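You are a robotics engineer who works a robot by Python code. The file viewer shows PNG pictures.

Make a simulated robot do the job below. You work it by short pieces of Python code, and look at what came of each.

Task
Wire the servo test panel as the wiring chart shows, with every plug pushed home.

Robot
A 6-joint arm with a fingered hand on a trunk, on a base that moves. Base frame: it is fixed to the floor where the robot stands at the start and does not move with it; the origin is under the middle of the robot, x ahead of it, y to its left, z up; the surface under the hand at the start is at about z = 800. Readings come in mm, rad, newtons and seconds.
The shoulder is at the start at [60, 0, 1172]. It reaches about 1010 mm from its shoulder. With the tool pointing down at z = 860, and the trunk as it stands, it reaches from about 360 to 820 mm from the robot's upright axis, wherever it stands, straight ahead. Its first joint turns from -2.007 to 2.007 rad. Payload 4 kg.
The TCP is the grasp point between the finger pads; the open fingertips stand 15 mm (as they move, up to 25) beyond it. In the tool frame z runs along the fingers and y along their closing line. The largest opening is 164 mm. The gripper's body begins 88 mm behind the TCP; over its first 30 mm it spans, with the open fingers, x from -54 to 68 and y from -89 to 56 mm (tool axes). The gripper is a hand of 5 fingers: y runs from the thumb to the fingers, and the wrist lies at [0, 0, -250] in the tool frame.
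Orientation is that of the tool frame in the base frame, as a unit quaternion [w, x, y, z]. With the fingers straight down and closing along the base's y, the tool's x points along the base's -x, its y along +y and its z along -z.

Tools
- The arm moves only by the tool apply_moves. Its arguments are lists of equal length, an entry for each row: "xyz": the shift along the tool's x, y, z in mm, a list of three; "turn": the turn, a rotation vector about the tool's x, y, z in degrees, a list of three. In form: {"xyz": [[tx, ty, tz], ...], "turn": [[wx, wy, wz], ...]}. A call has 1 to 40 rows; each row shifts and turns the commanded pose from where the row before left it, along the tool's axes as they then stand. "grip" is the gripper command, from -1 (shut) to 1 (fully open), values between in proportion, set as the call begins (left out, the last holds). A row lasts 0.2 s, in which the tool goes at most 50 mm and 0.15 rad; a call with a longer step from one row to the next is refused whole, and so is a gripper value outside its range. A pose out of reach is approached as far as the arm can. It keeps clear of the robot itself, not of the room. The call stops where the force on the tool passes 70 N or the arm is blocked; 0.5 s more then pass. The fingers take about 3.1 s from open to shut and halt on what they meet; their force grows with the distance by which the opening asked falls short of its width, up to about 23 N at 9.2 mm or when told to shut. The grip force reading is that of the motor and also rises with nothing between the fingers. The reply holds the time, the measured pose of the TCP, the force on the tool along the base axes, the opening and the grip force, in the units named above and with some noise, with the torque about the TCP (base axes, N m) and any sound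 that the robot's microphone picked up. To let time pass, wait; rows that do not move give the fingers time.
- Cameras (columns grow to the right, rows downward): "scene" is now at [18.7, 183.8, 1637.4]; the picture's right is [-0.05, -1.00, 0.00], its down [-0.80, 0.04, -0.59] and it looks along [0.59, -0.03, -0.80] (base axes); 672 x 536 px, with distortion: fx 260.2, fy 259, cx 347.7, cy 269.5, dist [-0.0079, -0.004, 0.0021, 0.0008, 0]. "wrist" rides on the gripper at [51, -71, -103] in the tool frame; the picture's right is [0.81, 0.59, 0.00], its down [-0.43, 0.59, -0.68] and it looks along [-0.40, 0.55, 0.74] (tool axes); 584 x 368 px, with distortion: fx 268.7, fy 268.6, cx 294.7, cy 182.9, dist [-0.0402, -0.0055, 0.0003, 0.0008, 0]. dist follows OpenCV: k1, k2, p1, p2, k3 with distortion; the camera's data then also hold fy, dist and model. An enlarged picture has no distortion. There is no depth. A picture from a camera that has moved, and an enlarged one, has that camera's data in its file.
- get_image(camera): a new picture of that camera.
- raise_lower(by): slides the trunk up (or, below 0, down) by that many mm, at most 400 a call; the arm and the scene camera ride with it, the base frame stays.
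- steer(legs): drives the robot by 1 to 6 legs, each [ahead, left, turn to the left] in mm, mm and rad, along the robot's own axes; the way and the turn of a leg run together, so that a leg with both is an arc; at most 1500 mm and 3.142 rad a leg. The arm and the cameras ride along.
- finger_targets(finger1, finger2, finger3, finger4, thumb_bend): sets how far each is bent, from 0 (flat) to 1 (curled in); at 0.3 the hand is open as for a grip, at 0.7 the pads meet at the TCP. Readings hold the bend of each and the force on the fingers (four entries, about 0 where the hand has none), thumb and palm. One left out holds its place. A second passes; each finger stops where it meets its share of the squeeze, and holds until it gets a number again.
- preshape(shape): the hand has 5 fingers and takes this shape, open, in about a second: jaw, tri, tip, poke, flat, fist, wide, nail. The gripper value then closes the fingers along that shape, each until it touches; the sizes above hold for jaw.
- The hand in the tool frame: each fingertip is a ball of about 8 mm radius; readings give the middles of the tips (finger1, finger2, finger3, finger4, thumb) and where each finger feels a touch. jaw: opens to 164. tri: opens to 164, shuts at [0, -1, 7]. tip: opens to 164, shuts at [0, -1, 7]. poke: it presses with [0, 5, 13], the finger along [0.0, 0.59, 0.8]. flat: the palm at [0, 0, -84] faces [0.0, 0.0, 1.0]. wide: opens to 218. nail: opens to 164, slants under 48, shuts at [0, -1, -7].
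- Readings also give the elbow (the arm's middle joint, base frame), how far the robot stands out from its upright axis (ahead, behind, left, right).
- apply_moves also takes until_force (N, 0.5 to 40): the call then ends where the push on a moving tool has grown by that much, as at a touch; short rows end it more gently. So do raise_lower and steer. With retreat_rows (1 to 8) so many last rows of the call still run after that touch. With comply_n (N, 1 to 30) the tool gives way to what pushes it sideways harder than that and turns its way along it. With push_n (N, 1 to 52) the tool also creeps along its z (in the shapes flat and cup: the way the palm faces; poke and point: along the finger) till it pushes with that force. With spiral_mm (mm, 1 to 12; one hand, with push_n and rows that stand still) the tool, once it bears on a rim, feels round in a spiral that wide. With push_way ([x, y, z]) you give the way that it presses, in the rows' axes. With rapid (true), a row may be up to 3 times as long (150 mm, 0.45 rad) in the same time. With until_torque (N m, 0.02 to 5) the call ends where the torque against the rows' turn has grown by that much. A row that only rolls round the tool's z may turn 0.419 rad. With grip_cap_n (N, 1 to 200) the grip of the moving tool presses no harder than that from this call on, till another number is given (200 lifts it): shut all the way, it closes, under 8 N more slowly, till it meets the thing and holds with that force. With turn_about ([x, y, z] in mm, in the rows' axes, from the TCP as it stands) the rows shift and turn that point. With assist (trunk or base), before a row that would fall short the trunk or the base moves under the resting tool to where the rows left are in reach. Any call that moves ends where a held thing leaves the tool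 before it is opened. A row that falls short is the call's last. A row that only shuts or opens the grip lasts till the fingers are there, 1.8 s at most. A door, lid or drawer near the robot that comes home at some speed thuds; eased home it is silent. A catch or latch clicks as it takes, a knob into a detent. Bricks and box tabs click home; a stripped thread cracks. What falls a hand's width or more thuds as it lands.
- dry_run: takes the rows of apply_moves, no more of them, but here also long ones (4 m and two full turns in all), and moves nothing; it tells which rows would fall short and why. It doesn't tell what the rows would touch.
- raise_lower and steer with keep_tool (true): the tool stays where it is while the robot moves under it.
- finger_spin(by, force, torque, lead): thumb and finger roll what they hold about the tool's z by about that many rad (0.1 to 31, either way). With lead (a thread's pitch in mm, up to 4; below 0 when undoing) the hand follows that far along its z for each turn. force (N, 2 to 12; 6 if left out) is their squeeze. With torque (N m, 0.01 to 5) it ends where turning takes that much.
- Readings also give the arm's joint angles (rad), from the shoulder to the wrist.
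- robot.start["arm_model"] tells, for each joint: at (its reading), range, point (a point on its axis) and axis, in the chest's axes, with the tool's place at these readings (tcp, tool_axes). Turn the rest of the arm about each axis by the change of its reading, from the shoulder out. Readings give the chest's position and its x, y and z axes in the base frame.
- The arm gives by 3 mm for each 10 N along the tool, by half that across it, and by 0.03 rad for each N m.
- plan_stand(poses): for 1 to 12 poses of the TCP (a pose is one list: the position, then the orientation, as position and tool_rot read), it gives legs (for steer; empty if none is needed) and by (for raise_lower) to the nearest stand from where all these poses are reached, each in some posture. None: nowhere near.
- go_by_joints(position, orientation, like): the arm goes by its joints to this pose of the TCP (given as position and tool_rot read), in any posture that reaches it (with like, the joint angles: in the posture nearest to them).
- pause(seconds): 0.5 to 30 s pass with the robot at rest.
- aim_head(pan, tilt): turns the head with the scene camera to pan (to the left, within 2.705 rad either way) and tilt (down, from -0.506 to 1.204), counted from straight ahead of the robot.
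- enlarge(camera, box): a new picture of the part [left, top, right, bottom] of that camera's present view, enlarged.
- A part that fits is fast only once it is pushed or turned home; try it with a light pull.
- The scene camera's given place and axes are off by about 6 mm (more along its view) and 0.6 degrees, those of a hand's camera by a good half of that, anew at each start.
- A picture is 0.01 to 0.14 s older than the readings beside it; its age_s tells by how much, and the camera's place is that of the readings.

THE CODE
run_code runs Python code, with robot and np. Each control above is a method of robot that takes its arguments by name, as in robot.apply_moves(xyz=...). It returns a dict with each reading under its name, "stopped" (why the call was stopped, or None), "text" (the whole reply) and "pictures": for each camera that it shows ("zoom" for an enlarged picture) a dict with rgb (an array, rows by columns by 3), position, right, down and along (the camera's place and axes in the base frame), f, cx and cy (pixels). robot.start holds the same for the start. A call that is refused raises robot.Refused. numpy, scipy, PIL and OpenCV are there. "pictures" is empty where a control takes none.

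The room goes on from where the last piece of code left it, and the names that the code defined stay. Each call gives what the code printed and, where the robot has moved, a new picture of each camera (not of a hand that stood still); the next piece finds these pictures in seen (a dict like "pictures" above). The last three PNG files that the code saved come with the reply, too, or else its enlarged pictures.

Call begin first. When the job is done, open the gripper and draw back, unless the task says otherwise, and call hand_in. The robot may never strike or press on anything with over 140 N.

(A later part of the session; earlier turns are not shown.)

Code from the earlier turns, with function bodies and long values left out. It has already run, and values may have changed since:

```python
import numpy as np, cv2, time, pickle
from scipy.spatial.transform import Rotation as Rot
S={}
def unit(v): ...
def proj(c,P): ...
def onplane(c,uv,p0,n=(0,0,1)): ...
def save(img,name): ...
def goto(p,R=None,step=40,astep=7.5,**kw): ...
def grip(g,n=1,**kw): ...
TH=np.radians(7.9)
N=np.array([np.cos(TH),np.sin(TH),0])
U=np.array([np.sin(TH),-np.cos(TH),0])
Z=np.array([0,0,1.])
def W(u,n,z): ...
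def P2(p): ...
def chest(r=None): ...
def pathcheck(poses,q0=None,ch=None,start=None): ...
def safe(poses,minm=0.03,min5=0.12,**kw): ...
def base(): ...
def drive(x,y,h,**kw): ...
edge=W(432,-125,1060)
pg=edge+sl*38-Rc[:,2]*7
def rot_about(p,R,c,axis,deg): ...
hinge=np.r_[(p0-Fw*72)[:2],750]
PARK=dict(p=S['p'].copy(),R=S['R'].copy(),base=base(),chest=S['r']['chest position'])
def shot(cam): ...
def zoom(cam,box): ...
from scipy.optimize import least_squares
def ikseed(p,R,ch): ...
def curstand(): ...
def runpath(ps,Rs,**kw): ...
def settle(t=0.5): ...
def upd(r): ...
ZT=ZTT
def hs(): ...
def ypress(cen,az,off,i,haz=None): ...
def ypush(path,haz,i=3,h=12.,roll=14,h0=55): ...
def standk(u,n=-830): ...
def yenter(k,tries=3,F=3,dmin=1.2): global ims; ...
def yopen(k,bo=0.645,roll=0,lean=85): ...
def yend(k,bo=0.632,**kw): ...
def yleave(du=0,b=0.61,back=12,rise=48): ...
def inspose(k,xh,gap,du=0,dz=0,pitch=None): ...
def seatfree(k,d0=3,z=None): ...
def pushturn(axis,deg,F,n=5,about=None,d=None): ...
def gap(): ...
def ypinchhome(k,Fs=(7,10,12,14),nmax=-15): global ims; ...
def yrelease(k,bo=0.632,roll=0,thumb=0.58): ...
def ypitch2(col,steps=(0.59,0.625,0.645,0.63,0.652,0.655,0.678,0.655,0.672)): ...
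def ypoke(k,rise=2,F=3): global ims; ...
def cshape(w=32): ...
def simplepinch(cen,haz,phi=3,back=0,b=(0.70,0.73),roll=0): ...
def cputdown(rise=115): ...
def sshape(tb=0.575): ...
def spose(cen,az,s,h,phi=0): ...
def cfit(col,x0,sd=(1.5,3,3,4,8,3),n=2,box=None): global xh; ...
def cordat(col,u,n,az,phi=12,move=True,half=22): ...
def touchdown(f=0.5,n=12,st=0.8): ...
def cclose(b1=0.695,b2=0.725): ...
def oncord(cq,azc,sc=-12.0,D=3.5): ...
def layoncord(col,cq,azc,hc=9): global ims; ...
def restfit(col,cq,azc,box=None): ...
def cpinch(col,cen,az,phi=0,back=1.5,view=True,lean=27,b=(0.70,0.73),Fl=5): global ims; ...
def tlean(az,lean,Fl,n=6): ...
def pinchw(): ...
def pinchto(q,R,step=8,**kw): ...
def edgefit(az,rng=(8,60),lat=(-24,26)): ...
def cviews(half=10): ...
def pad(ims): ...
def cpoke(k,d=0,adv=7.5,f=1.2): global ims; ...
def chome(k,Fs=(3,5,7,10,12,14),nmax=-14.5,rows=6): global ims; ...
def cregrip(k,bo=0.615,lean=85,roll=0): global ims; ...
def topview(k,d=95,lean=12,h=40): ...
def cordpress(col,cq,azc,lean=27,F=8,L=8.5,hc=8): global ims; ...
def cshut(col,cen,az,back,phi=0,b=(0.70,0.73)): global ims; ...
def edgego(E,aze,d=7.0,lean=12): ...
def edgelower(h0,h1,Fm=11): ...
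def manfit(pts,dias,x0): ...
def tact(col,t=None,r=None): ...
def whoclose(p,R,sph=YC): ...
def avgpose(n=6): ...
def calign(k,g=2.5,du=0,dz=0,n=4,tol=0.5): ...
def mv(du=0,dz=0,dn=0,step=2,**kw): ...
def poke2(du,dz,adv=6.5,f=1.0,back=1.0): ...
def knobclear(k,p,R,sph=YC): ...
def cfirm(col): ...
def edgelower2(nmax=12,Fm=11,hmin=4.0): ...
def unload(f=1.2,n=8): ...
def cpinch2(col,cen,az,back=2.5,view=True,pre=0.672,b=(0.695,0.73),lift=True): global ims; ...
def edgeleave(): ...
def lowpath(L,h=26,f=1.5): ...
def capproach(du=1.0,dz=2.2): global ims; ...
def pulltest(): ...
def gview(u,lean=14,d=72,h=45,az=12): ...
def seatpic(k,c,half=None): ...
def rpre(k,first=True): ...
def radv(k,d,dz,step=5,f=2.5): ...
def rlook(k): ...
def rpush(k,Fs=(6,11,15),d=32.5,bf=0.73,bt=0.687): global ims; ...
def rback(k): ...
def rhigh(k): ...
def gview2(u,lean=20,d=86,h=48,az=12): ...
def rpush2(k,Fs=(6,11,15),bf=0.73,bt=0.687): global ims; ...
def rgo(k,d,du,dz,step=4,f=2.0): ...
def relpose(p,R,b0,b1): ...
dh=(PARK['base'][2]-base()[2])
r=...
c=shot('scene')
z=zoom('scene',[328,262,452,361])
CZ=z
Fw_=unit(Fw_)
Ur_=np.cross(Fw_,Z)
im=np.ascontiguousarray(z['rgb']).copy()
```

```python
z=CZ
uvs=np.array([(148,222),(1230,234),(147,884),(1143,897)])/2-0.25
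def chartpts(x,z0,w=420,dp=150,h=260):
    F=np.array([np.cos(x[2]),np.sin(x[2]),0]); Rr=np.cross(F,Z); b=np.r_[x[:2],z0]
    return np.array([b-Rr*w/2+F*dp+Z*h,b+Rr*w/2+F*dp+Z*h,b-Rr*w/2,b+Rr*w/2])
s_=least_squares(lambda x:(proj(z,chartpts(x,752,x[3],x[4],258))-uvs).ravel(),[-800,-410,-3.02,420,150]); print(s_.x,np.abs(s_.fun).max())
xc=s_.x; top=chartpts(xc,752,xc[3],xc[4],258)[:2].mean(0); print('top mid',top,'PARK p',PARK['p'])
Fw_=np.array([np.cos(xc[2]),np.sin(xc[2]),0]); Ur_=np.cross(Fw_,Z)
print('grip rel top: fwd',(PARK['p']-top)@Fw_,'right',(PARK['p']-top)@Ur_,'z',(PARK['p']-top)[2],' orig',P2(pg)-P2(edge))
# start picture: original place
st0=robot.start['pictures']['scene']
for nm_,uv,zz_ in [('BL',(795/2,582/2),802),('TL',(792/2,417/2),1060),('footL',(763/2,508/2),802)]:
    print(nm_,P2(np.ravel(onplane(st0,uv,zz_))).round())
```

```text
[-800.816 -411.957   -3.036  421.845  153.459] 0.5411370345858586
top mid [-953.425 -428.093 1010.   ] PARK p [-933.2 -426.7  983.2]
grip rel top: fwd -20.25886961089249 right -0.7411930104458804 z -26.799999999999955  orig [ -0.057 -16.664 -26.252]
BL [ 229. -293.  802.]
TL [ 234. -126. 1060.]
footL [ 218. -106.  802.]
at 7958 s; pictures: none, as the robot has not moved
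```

```python
def Rtilt(F,deg):
    a=np.radians(deg); y=F*np.cos(a)-Z*np.sin(a); z=-F*np.sin(a)-Z*np.cos(a); return np.c_[np.cross(y,z),y,z]
Rg=Rtilt(Fw_,21); pgr=top-Fw_*17-Z*26.5; upb=Fw_*np.sin(np.radians(30))+Z*np.cos(np.radians(30))
ppre=pgr+upb*62
print(pathcheck([(ppre+Z*70,Rtilt(Fw_,10)),(ppre,Rg),(pgr,Rg)]))
r=safe([(ppre+Z*70,Rtilt(Fw_,10))],step=30); r=safe([(ppre,Rg)],step=10,until_force=2); settle(); print(S['p'],S['r']['ft_force'],S['r']['joint angles'])
c=shot('wrist'); im=np.ascontiguousarray(c['rgb']).copy()
for s_ in np.linspace(-150,150,13):
    uv=proj(c,top+Ur_*s_); cv2.circle(im,(int(uv[0]),int(uv[1])),2,(255,0,255),-1)
save(cv2.resize(im,None,fx=2,fy=2,interpolation=cv2.INTER_CUBIC),'w.png')
```

```text
(array([0.   , 1.466, 0.   , 0.667, 0.005, 1.375, 0.012]), -0.21, 1.01)
Traceback (most recent call last):
  File "code589", line 6, in <module>
    r=safe([(ppre+Z*70,Rtilt(Fw_,10))],step=30); r=safe([(ppre,Rg)],step=10,until_force=2); settle(); print(S['p'],S['r']['ft_force'],S['r']['joint angles'])
                                                   ~~~~^^^^^^^^^^^^^^^^^^^^^^^^^^^^^^^^^^^
  File "code19", line 3, in safe
    if m<minm or m5<min5: raise Exception(f'path bad: margin {m} j5 {m5} q {q}')
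                          ^^^^^^^^^^^^^^^^^^^^^^^^^^^^^^^^^^^^^^^^^^^^^^^^^^^^^^
Exception: path bad: margin -0.15 j5 1.35 q [0.001 1.516 0.    0.422 0.005 1.567 0.013]
at 7960 s; pictures: scene, wrist
```

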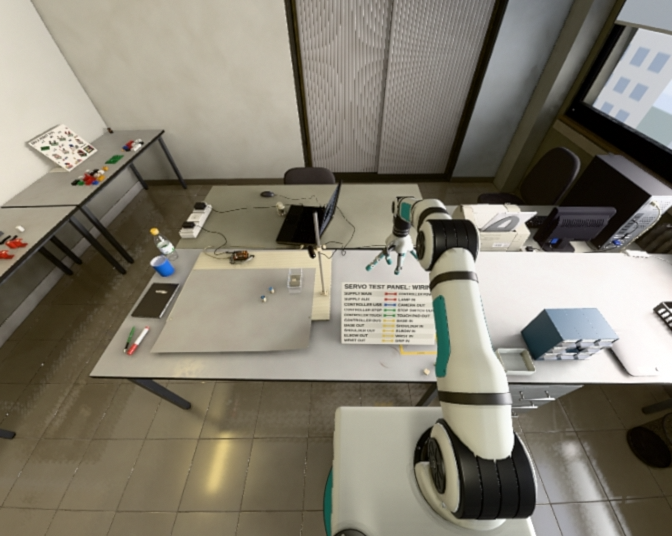

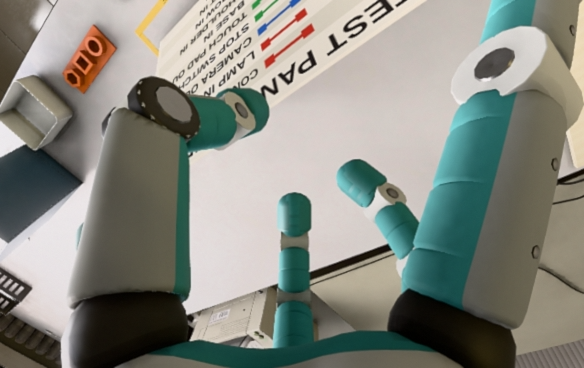

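```python
print(S['r']['trunk travel left (down, up)'],S['r']['stands out'],S['p'])
cp,cR=chest()
for dzc in [0,40,80]:
  for df in [0,40,80,120]:
    ch=(cp+Z*dzc+Fw_*df,cR)
    o=[]
    for p,R in [(pgr+upb*55,Rtilt(Fw_,17)),(pgr+upb*25,Rtilt(Fw_,19)),(pgr,Rg)]:
        q=ikseed(p,R,ch); o.append(None if q is None else (round(q[3],2),round(q[5],2)))
    print(dzc,df,np.array(o).tolist())
```

```text
[-929.0, 61.0] [809.0, 341.0, 308.0, 308.0] [-967.9 -431.6 1106.5]
0 0 [[0.71, 1.36], [0.72, 1.35], [0.7, 1.36]]
0 40 [[1.03, 1.2], [1.03, 1.19], [1.02, 1.2]]
0 80 [[1.26, 1.08], [1.26, 1.07], [1.25, 1.08]]
0 120 [[1.45, 0.99], [1.45, 0.97], [1.44, 0.97]]
40 0 [[0.62, 1.35], [0.61, 1.35], [0.57, 1.37]]
40 40 [[0.97, 1.17], [0.96, 1.17], [0.94, 1.18]]
40 80 [[1.21, 1.05], [1.2, 1.04], [1.18, 1.05]]
40 120 [[1.41, 0.94], [1.4, 0.94], [1.38, 0.94]]
80 0 [[0.45, 1.37], [0.4, 1.39], [0.17, 1.5]]
80 40 [[0.89, 1.15], [0.87, 1.16], [0.83, 1.18]]
80 80 [[1.15, 1.02], [1.13, 1.02], [1.1, 1.03]]
80 120 [[1.35, 0.91], [1.33, 0.91], [1.3, 0.92]]
at 7960 s; pictures: none, as the robot has not moved
```

```python
r=upd(robot.steer(legs=[[50.0,0,0]],keep_tool=True)); print(r['stopped'],base(),S['p'])
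ppre=pgr+upb*58
print(pathcheck([(ppre,Rtilt(Fw_,19)),(pgr,Rg)]))
r=safe([(ppre,Rtilt(Fw_,19))],step=10,until_force=2); settle(); print(S['p'],ppre,S['r']['ft_force'],S['r']['joint angles'])
c=shot('wrist'); im=np.ascontiguousarray(c['rgb']).copy()
for s_ in np.linspace(-150,150,13):
    uv=proj(c,top+Ur_*s_); cv2.circle(im,(int(uv[0]),int(uv[1])),2,(255,0,255),-1)
save(cv2.resize(im,None,fx=2,fy=2,interpolation=cv2.INTER_CUBIC),'w.png')
```

```text
None [-304.4   -348.4     -3.018] [-969.1 -430.6 1106.8]
(array([-0.   ,  1.261,  0.   ,  1.078,  0.006,  1.168,  0.012]), 0.18, 1.15)
[-965.9 -431.  1034.7] [-965.358 -429.355 1033.729] [-0.2, -0.3, 0.5] [0.0, 1.21, 0.0, 1.019, 0.007, 1.246, 0.016]
at 7966 s; pictures: scene, wrist, w.png
```

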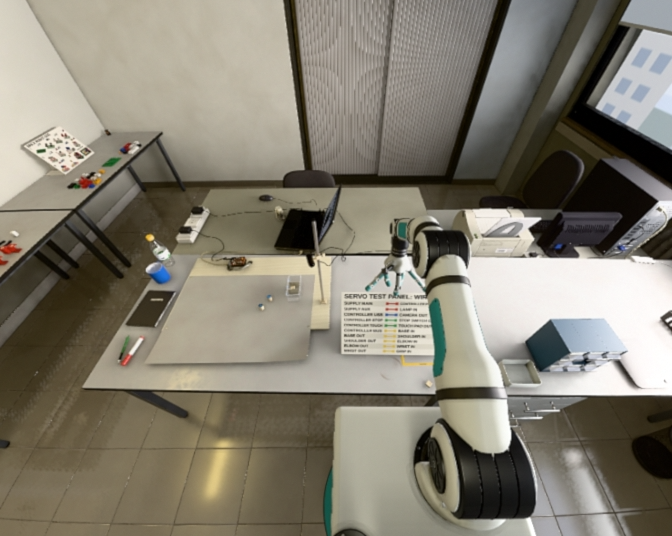

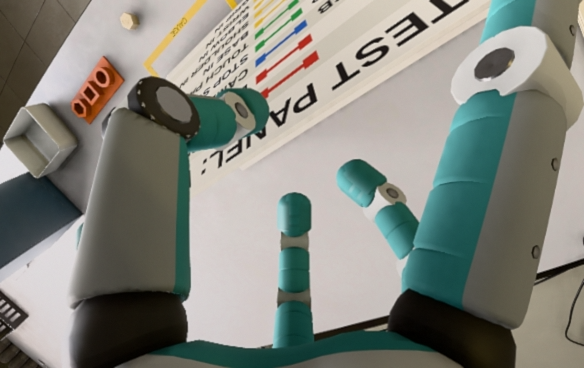

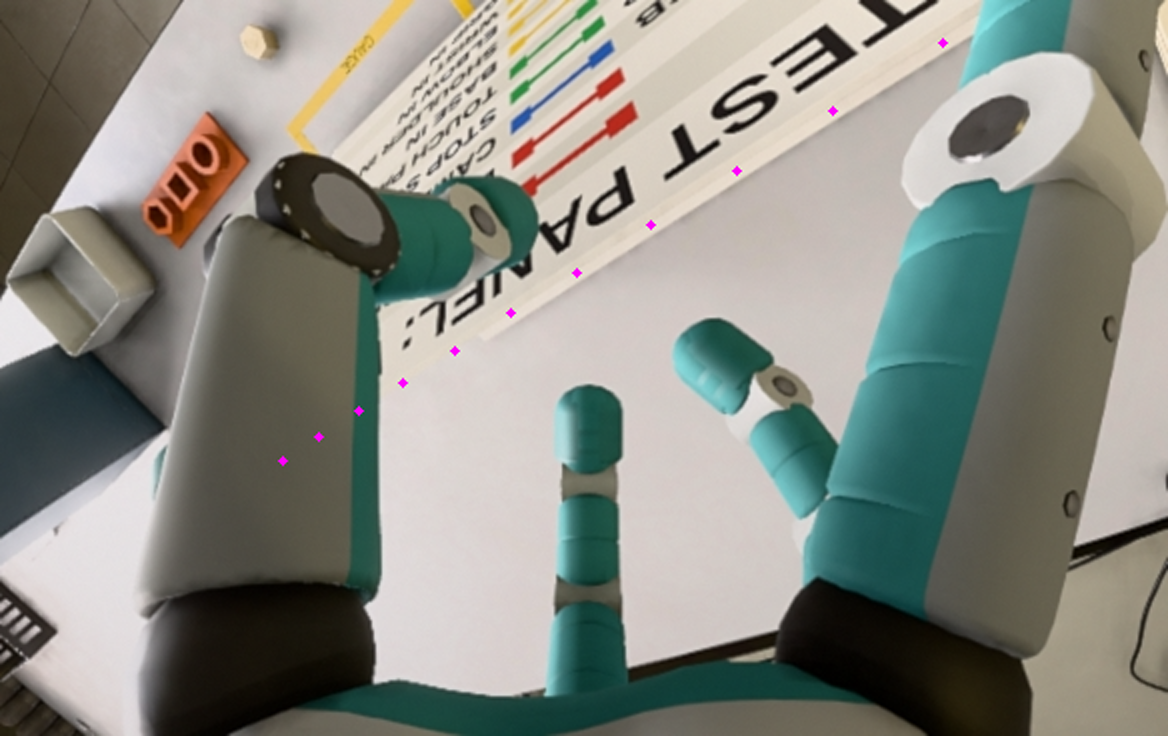

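```python
r=safe([(pgr,Rg)],step=6,until_force=2); settle(); print(S['p'],pgr,S['r']['ft_force'],hs())
r=grip(-1,n=1,grip_cap_n=200); settle(1.0); print(S['p'],S['r']['mean force'],S['r']['wrist_torque'],S['r']['width'],S['r']['grip_force'],hs())
```

```text
[-935.9 -424.7  984.6] [-936.519 -426.306  983.5  ] [-0.3, 0.6, -0.1] b[0.0, 0.58, 0.58, 0.0, 0.58] f[0.1, 0.1, 0.0, 0.0, 0.0] tips[[112.6, -36.5, -10.3], [19.0, 25.8, 5.7], [-19.6, 27.5, 6.3], [-112.9, -35.9, -10.2], [-0.3, -33.2, 6.9]] touch[None, None, None, None, None]
[-935.9 -424.7  984. ] [0.09, 0.11, 0.04] [0.03, 0.01, 0.01] 0.2 22.8 b[0.23, 0.69, 0.68, 0.25, 0.71] f[0.0, 17.1, 20.2, 0.1, 23.1] tips[[93.9, -30.3, 3.3], [6.9, 7.7, 8.5], [-4.5, 8.0, 8.6], [-92.5, -30.3, 2.9], [-0.5, -4.6, 5.2]] touch[None, [-2.3, -3.3, -1.9], [2.0, -4.1, -0.5], None, [0.6, 4.9, 1.0]]
at 7972 s; pictures: scene, wrist
```

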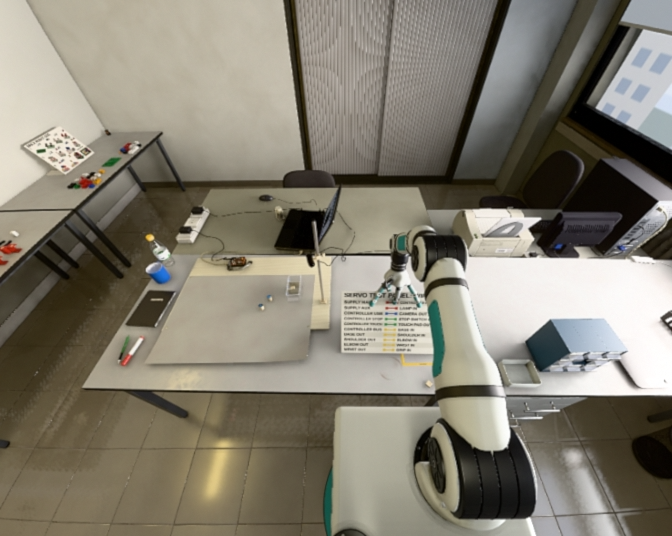

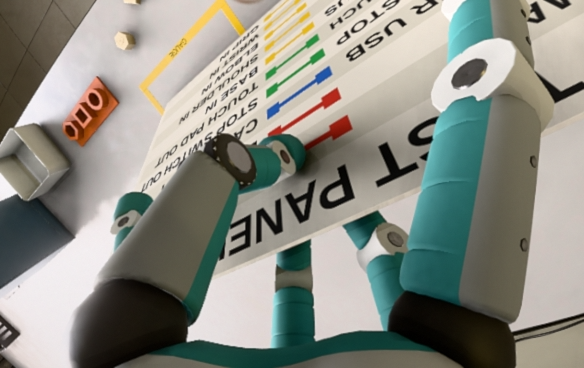

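```python
hg=np.r_[xc[:2],750.0]; pG,RG=S['p'].copy(),S['R'].copy()
GRP=dict(p=pG,R=RG,hg=hg,F=Fw_.copy(),Ur=Ur_.copy())
poses=[rot_about(pG,RG,hg,Ur_,a) for a in np.linspace(2,14,7)]
print(pathcheck(poses)); r=runpath([a for a,b in poses],[b for a,b in poses]); settle(); print(S['p'],S['r']['mean force'],S['r']['wrist_torque'])
p14,R14=poses[-1]
r=safe([(p14+Z*30,R14)],step=5); settle(1.0); print(S['p'],S['r']['mean force'],S['r']['wrist_torque'],hs())
r=safe([(np.r_[p14[:2],1165],R14)],step=12); settle(1.0); print(S['p'],S['r']['mean force'],S['r']['wrist_torque'],S['r']['joint angles'])
```

```text
(array([-0.002,  0.917,  0.   ,  1.681,  0.006,  0.665,  0.011]), 0.28, 0.67)
[-875.3 -419.4 1008.4] [-0.25, 0.07, -2.41] [0.01, 0.02, 0.05]
[-877.6 -417.6 1041. ] [0.3, -0.19, -2.63] [0.03, 0.02, -0.01] b[0.27, 0.68, 0.68, 0.27, 0.7] f[0.1, 18.0, 21.4, 0.0, 23.4] tips[[89.5, -28.6, 4.8], [6.9, 7.7, 8.5], [-4.5, 8.0, 8.6], [-90.0, -28.1, 5.4], [-0.5, -4.6, 5.2]] touch[None, [-3.9, -1.9, -1.9], [2.1, -2.7, -0.5], None, [1.0, 4.5, 0.9]]
[-875.1 -418.3 1164.9] [0.18, -0.16, -2.61] [-0.03, 0.03, 0.03] [0.003, 0.59, 0.0, 1.765, 0.009, 0.904, 0.002]
at 7981 s; pictures: scene, wrist
```

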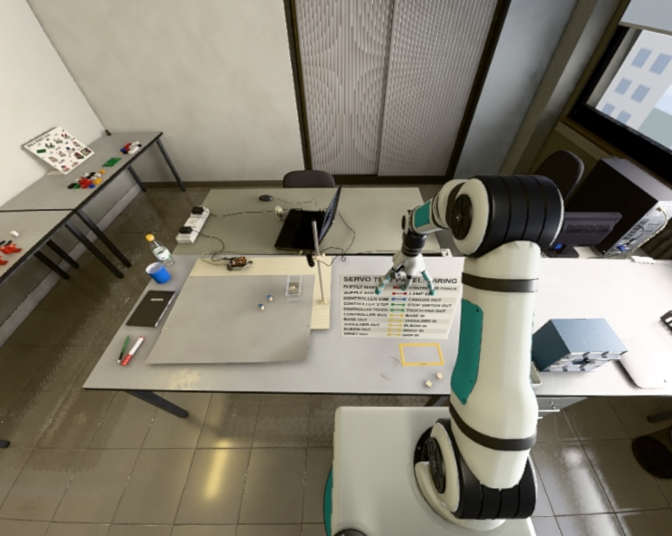

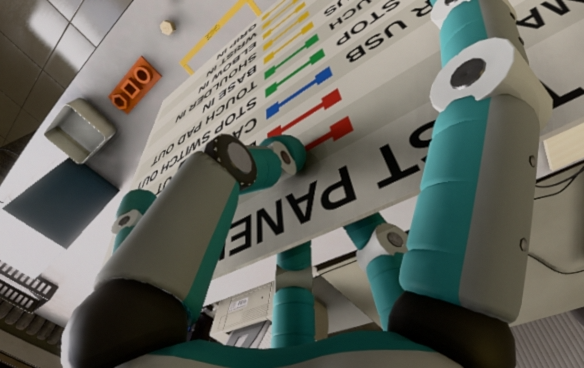

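```python
r=upd(robot.steer(legs=[[-55.0,0,0]])); print(r['stopped'],base())
dh=TH-base()[2]; print(dh)
for i in range(3):
    r=upd(robot.steer(legs=[[0,0,float(dh/3)]])); print(r['stopped'],base(),S['r']['ft_force'],S['r']['grip_force'])
    if r['stopped']: break
settle(1.0); print(curstand(),P2(S['p']),S['r']['mean force'],S['r']['wrist_torque'],hs())
```

```text
None [-245.4   -337.6     -3.021]
3.1623106341278557
None [-250.2   -341.9     -1.969] [0.3, 0.5, -2.5] 23.4
None [-249.8   -340.      -0.909] [-0.5, 0.4, -2.2] 22.9
None [-248.8   -341.9      0.153] [0.1, -0.2, -3.3] 23.1
(np.float64(429.80781270165284), np.float64(-1102.950256170985), np.float64(0.011689365872144197), 1401.5) [ 421.99  -528.119 1165.5  ] [-0.21, 0.18, -2.56] [-0.03, 0.0, -0.01] b[0.27, 0.69, 0.68, 0.27, 0.7] f[0.1, 20.0, 20.5, 0.0, 21.5] tips[[89.5, -28.6, 4.8], [5.5, 8.7, 6.5], [-5.8, 6.8, 8.2], [-90.0, -28.1, 5.4], [0.7, -3.9, 4.6]] touch[None, [-3.8, -3.0, 0.1], [2.7, -2.1, -0.4], None, [-1.1, 4.6, 2.2]]
at 7993 s; pictures: scene, wrist
```

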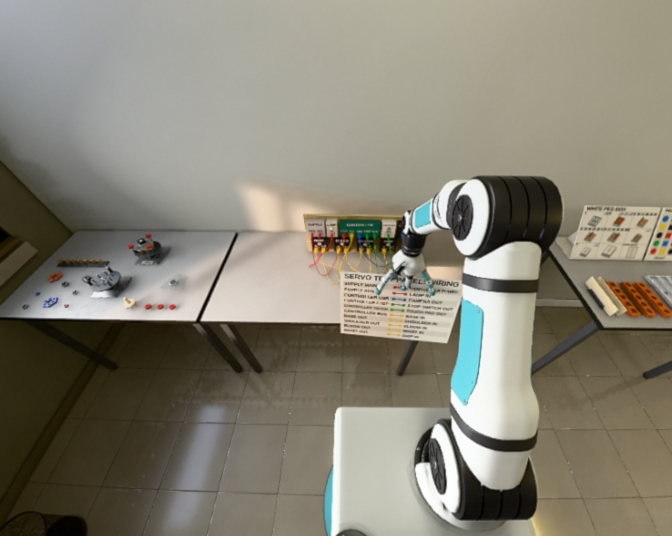

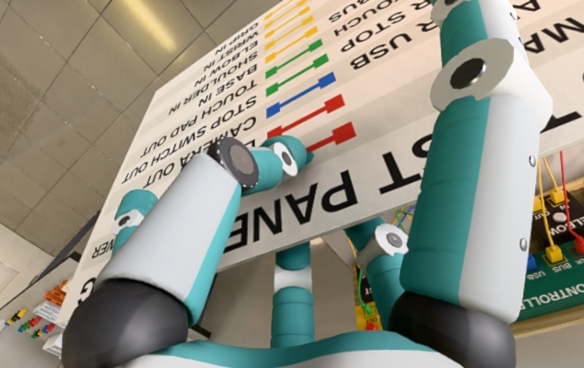

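```python
z=zoom('scene',[330,245,475,361]); CZ=z
save(cv2.resize(np.ascontiguousarray(z['rgb']),None,fx=2,fy=2,interpolation=cv2.INTER_CUBIC),'s.png')
# nominal corners riding with the tool
C0=chartpts(xc,752,xc[3],xc[4],258); Ct=(C0-GRP['p'])@GRP['R']
print(np.round(proj(z,S['p']+Ct@S['R'].T)*2))
```

```text
[[  92.  290.]
 [1242.  301.]
 [  99.  867.]
 [1073.  877.]]
at 7993 s; pictures: s.png
```

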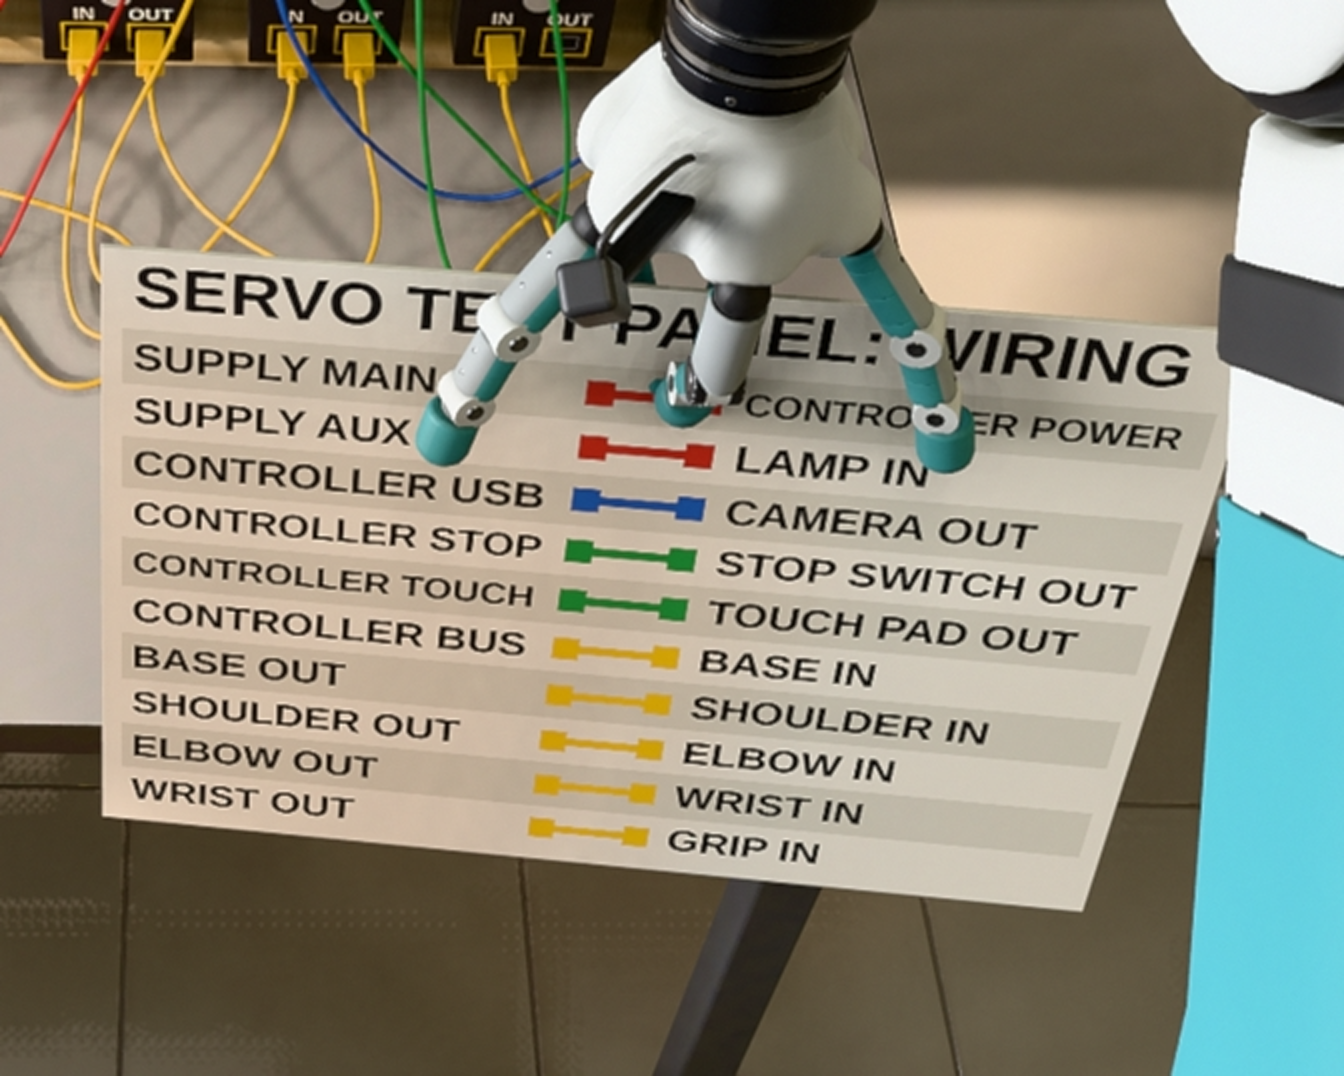

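```python
uv3=np.array([(102,248),(103,815),(1083,911)])/2-0.25; e_=np.array((1215,331))/2-0.25
def cpts(x): 
    return S['p']+(Rot.from_rotvec(x[:3]).apply(Ct-[0,0,7])+[0,0,7]+x[3:])@S['R'].T
def rs(x):
    q=proj(CZ,cpts(x)); d=q[1]-q[0]; d=d/np.linalg.norm(d); w=e_-q[0]
    return np.r_[(q[[0,2,3]]-uv3).ravel(),d[0]*w[1]-d[1]*w[0],x[3:]/2.0]
s_=least_squares(rs,np.zeros(6)); print(np.degrees(s_.x[:3]),s_.x[3:],np.abs(s_.fun).max())
Cw=cpts(s_.x); print(np.round([P2(p) for p in Cw]))
Ct2=(Cw-S['p'])@S['R']
# stand frame now
ex=unit(Cw[3]-Cw[2]); eu=unit((Cw[0]+Cw[1]-Cw[2]-Cw[3])); eu=unit(eu-ex*(eu@ex))
print('yaw',np.degrees(np.arctan2(ex@N,ex@U)),'roll',np.degrees(np.arcsin(ex[2])),'lean',np.degrees(np.arccos(eu[2])))
ln_=np.arccos(eu[2]); tu_=N*np.sin(ln_)+Z*np.cos(ln_)
M=np.c_[U,tu_,np.cross(U,tu_)]@np.c_[ex,eu,np.cross(ex,eu)].T
Rsq=M@S['R']; off=Ct2[2:].mean(0)@Rsq.T; print('bottom mid rel TCP',off@np.c_[U,N,Z])
ptg=W(433,-500,ZT+35)-off; print(P2(ptg),pathcheck([(ptg,Rsq)]))
r=safe([(ptg,Rsq)],step=8,astep=2,until_force=2); settle(1.0); print(P2(S['p']),S['r']['mean force'],S['r']['wrist_torque'])
z=zoom('scene',[320,225,480,353]); CZ=z
im=np.ascontiguousarray(z['rgb']).copy()
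for uv in proj(z,S['p']+Ct2@S['R'].T): cv2.circle(im,(int(uv[0]),int(uv[1])),3,(255,0,255),1)
for u_ in range(200,700,100):
    for n_ in (-130,-200,-270,-469):
        uv=proj(z,W(u_,n_,ZT)); cv2.circle(im,(int(uv[0]),int(uv[1])),1,(0,0,255),-1)
save(cv2.resize(im,None,fx=2,fy=2,interpolation=cv2.INTER_CUBIC),'s.png')
```

```text
[-0.639 -0.67   6.278] [-0.956  1.491 -1.518] 0.7591851724772123
[[ 212. -493. 1192.]
 [ 632. -538. 1201.]
 [ 210. -577.  903.]
 [ 629. -621.  913.]]
yaw -6.058620301982539 roll 1.2581745696064788 lean 16.104299425479944
bottom mid rel TCP [  -0.805  -70.954 -257.448]
[ 433.805 -429.046 1092.148] (array([ 0.024,  0.956,  0.   ,  1.32 ,  0.014,  0.988, -0.131]), 0.43, 0.92)
[ 434.165 -430.461 1091.   ] [-0.29, 0.25, -2.93] [-0.04, -0.01, 0.01]
at 7999 s; pictures: scene, wrist, s.png
```

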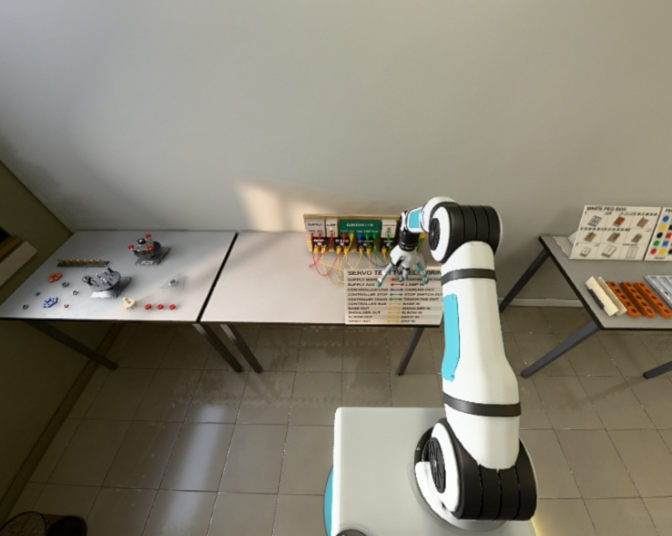

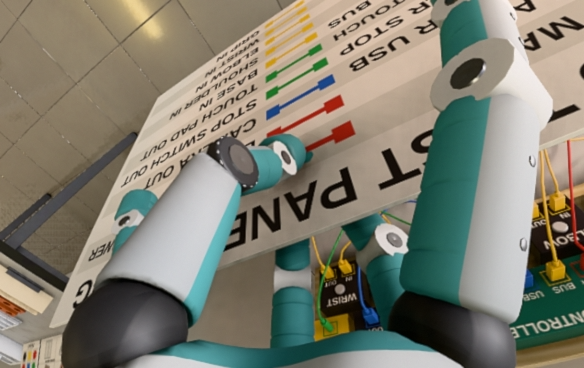

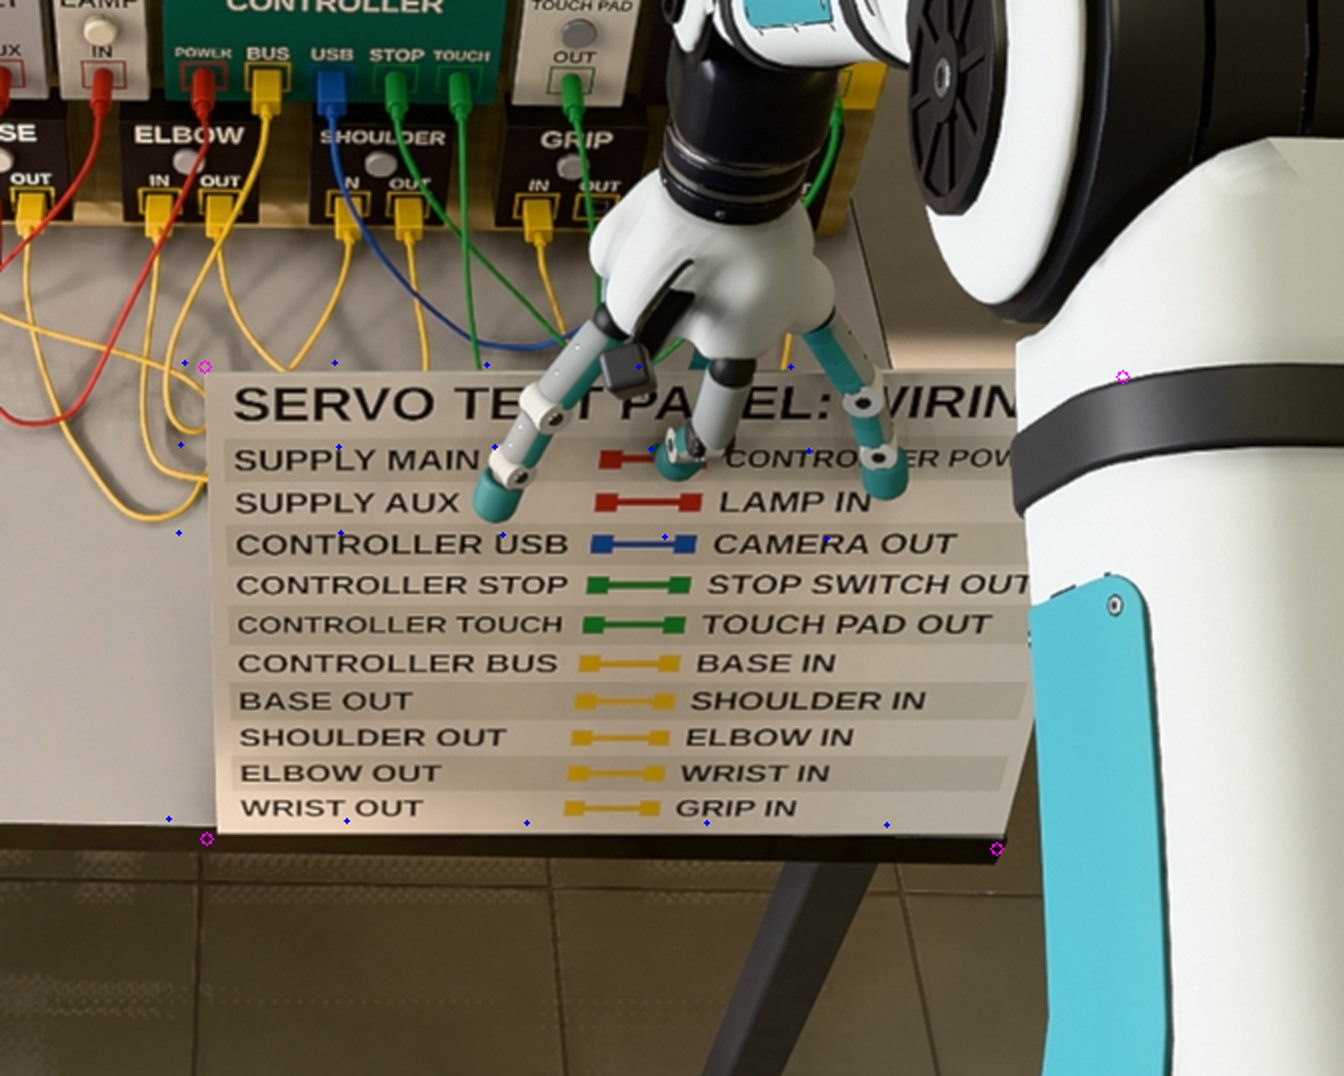

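```python
p1_=W(431,-466,ZT+22)-off
r=safe([(p1_,Rsq)],step=5,until_force=2); settle(); print(r['stopped'],P2(S['p']),S['r']['mean force'])
r=goto(S['p']-Z*32,Rsq,step=2,until_force=1.8); settle(1.0); print(r['stopped'],P2(S['p']),P2(S['p']+off),S['r']['mean force'],S['r']['wrist_torque'])
z=zoom('scene',[320,225,480,353]); save(cv2.resize(np.ascontiguousarray(z['rgb']),None,fx=2,fy=2,interpolation=cv2.INTER_CUBIC),'s.png')
```

```text
None [ 430.636 -393.495 1079.2  ] [0.25, 0.13, -2.67]
stopped in row 11: the force on the tool changed by as much as was asked; the commanded pose now lies on the row's line, as far along as the tool got [ 431.881 -394.682 1060.7  ] [ 431.077 -465.636  803.252] [-0.03, 0.16, -1.76] [0.02, 0.03, 0.02]
at 8006 s; pictures: scene, wrist, s.png
```

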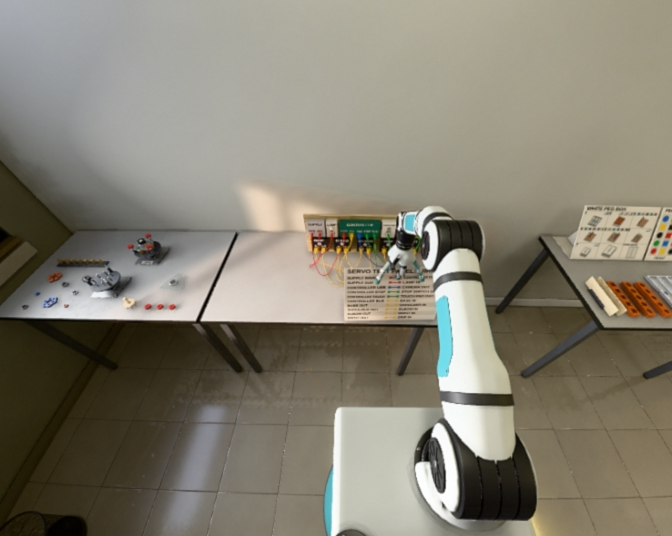

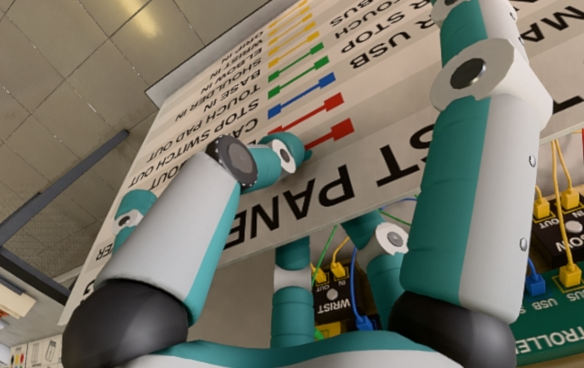

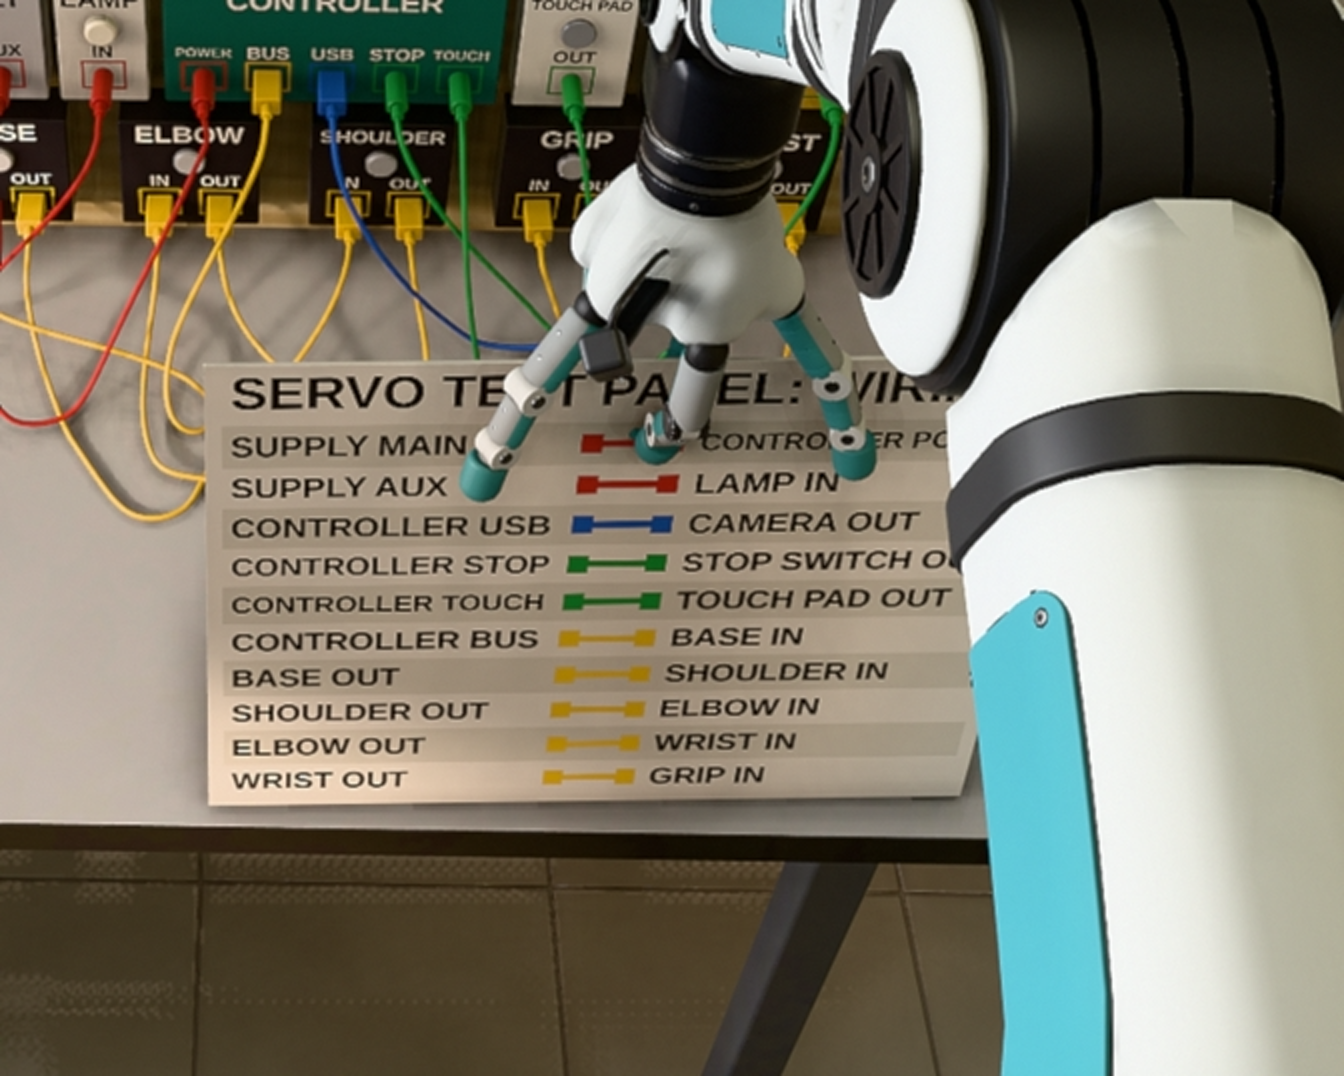

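```python
p0_=S['p'].copy()
r=goto(p0_+Z*4,Rsq,step=2); r=goto(p0_+Z*4-N*11,Rsq,step=3); settle()
r=goto(p0_-N*11-Z*3,Rsq,step=1.5,until_force=3.0); settle(1.0); print(r['stopped'],P2(S['p']),S['r']['mean force'],S['r']['wrist_torque'])
pS,RS=S['p'].copy(),Rsq.copy()
hg2=W(431,-466,ZT); print(P2(pS)-P2(hg2))
for a in (4,8,11):
    p,R=rot_about(pS,RS,hg2,U,-a); r=safe([(p,R)],step=4,astep=1,until_force=4); settle(); print(a,r['stopped'],P2(S['p']),S['r']['mean force'],S['r']['wrist_torque'])
    if r['stopped']: break
z=zoom('scene',[320,215,480,343]); save(cv2.resize(np.ascontiguousarray(z['rgb']),None,fx=2,fy=2,interpolation=cv2.INTER_CUBIC),'s.png')
```

```text
stopped in row 6: the force on the tool changed by as much as was asked; the commanded pose now lies on the row's line, as far along as the tool got [ 430.758 -407.552 1060.8  ] [0.11, -0.05, -2.1] [0.02, -0.02, -0.02]
[ -0.242  58.448 261.1  ]
4 None [ 431.61  -389.492 1055.7  ] [0.46, 0.61, -0.06] [0.0, -0.01, 0.01]
8 None [ 430.241 -370.005 1049.4  ] [0.08, 0.4, -0.31] [-0.03, 0.05, -0.03]
Traceback (most recent call last):
  File "code598", line 7, in <module>
    p,R=rot_about(pS,RS,hg2,U,-a); r=safe([(p,R)],step=4,astep=1,until_force=4); settle(); print(a,r['stopped'],P2(S['p']),S['r']['mean force'],S['r']['wrist_torque'])
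                                     ~~~~^^^^^^^^^^^^^^^^^^^^^^^^^^^^^^^^^^^^^^
  File "code19", line 3, in safe
    if m<minm or m5<min5: raise Exception(f'path bad: margin {m} j5 {m5} q {q}')
                          ^^^^^^^^^^^^^^^^^^^^^^^^^^^^^^^^^^^^^^^^^^^^^^^^^^^^^^
Exception: path bad: margin -9.0 j5 1.51 q [ 0.017  1.669  0.     0.104  0.011  1.683 -0.115]
at 8015 s; pictures: scene, wrist
```

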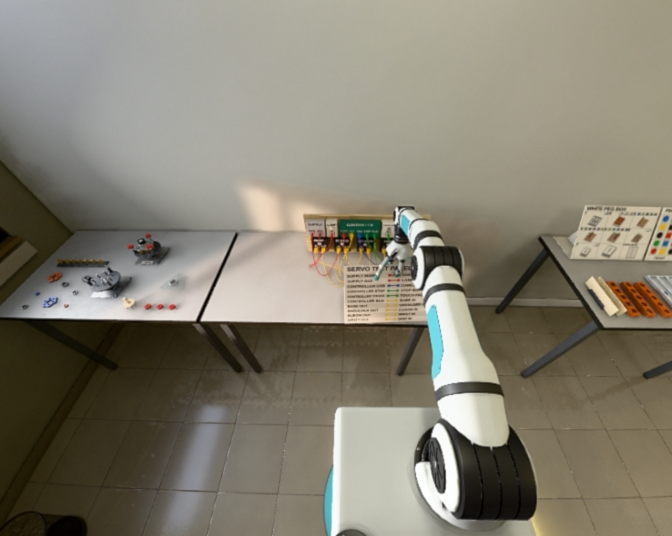

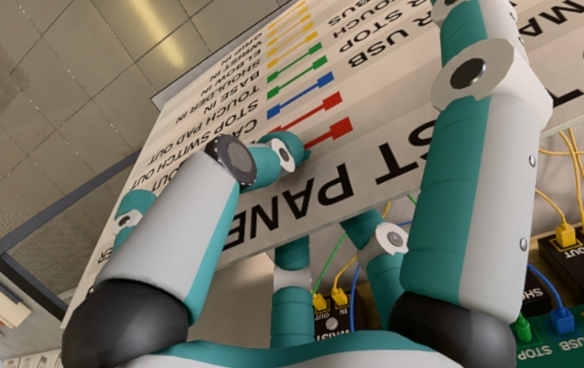

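```python
r=upd(robot.steer(legs=[[150.0,0,0]],keep_tool=True)); settle(); print(r['stopped'],curstand(),P2(S['p']),S['r']['mean force'],S['r']['joint angles'])
for a in (8,11,13,14.5):
    p,R=rot_about(pS,RS,hg2,U,-a); r=safe([(p,R)],step=4,astep=1,until_force=4); settle(); print(a,r['stopped'],P2(S['p']),S['r']['mean force'],S['r']['wrist_torque'])
    if r['stopped']: break
z=zoom('scene',[310,215,490,359]); save(cv2.resize(np.ascontiguousarray(z['rgb']),None,fx=2,fy=2,interpolation=cv2.INTER_CUBIC),'s.png')
```

```text
None (np.float64(427.9121661345568), np.float64(-957.2307772943002), np.float64(0.011689365872144197), 1399.7) [ 430.95  -373.541 1051.5  ] [0.12, 0.17, -0.97] [0.024, 0.909, 0.0, 1.562, 0.01, 0.929, -0.126]
8 None [ 430.666 -371.278 1049.8  ] [-0.23, -0.26, -1.62] [0.0, 0.02, 0.06]
11 None [ 431.012 -359.61  1046.2  ] [0.23, -0.64, -1.03] [0.0, 0.02, 0.0]
13 None [ 430.314 -350.32  1040.3  ] [0.07, 0.52, -1.43] [0.01, 0.03, 0.02]
14.5 None [ 430.521 -341.763 1037.4  ] [0.24, 0.18, -1.26] [-0.01, 0.04, 0.0]
at 8025 s; pictures: scene, wrist, s.png
```

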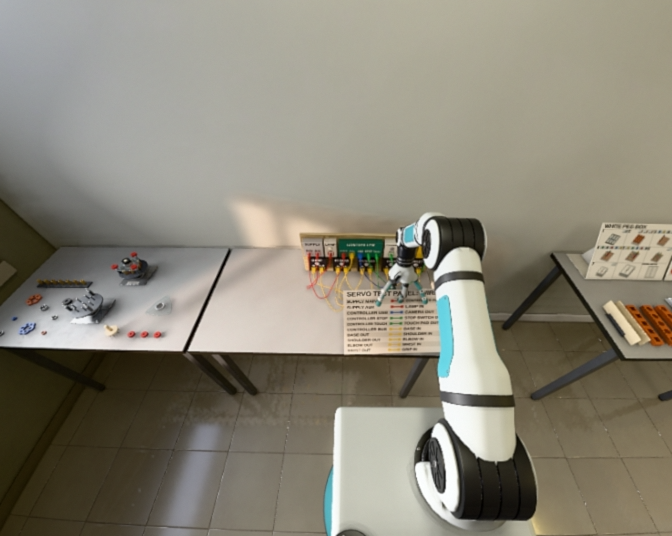

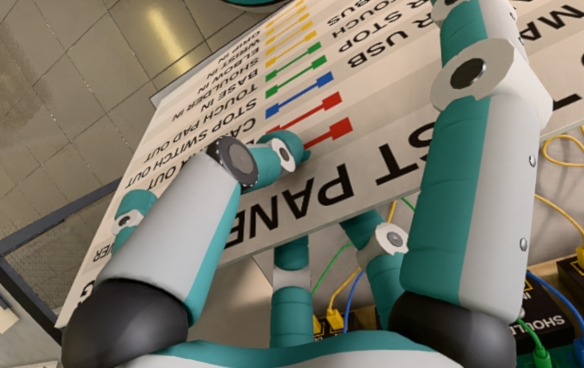

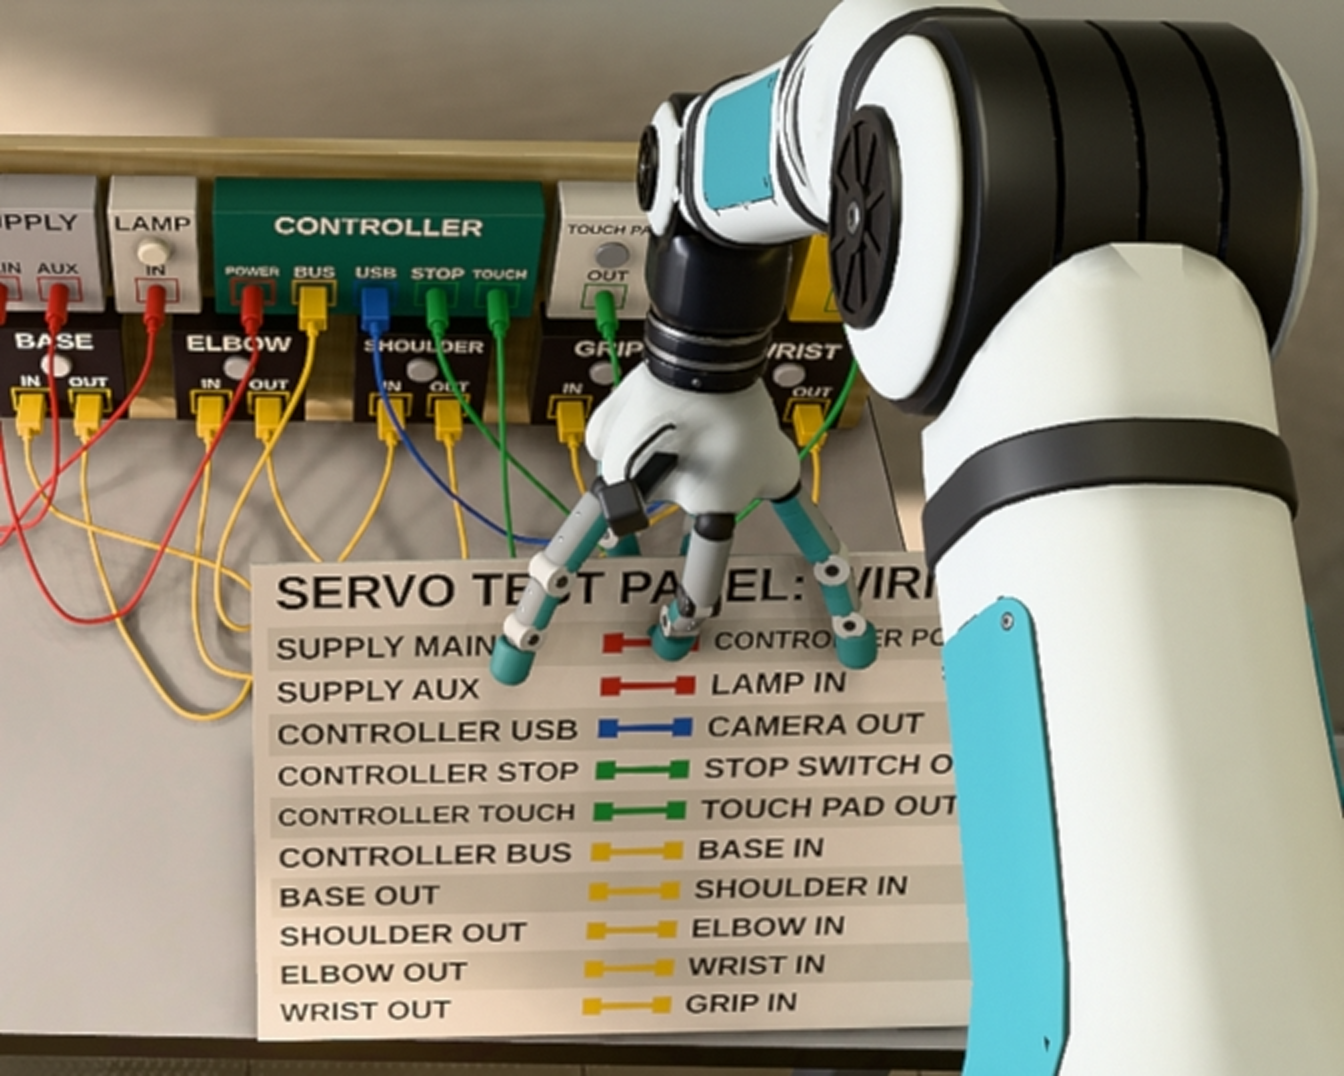

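```python
for a in (15.5,16.5,17.5):
    p,R=rot_about(pS,RS,hg2,U,-a); r=safe([(p,R)],step=3,astep=1,until_force=3); settle(1.0); print(a,r['stopped'],P2(S['p']),S['r']['mean force'],S['r']['wrist_torque'])
    if r['stopped'] or S['r']['mean force'][2]>-0.4: break
```

```text
15.5 None [ 430.676 -340.674 1036.4  ] [0.45, -0.03, -0.59] [0.02, 0.03, -0.01]
16.5 None [ 430.603 -336.927 1034.8  ] [-0.02, 0.74, -1.53] [-0.02, 0.02, 0.03]
STOPPED stopped in row 3: the force on the tool changed by as much as was asked; the commanded pose now lies on the row's line, as far along as the tool got
17.5 stopped in row 3: the force on the tool changed by as much as was asked; the commanded pose now lies on the row's line, as far along as the tool got [ 430.616 -335.414 1031.7  ] [0.44, -0.27, -0.55] [-0.04, 0.0, 0.01]
at 8030 s; pictures: scene, wrist
```

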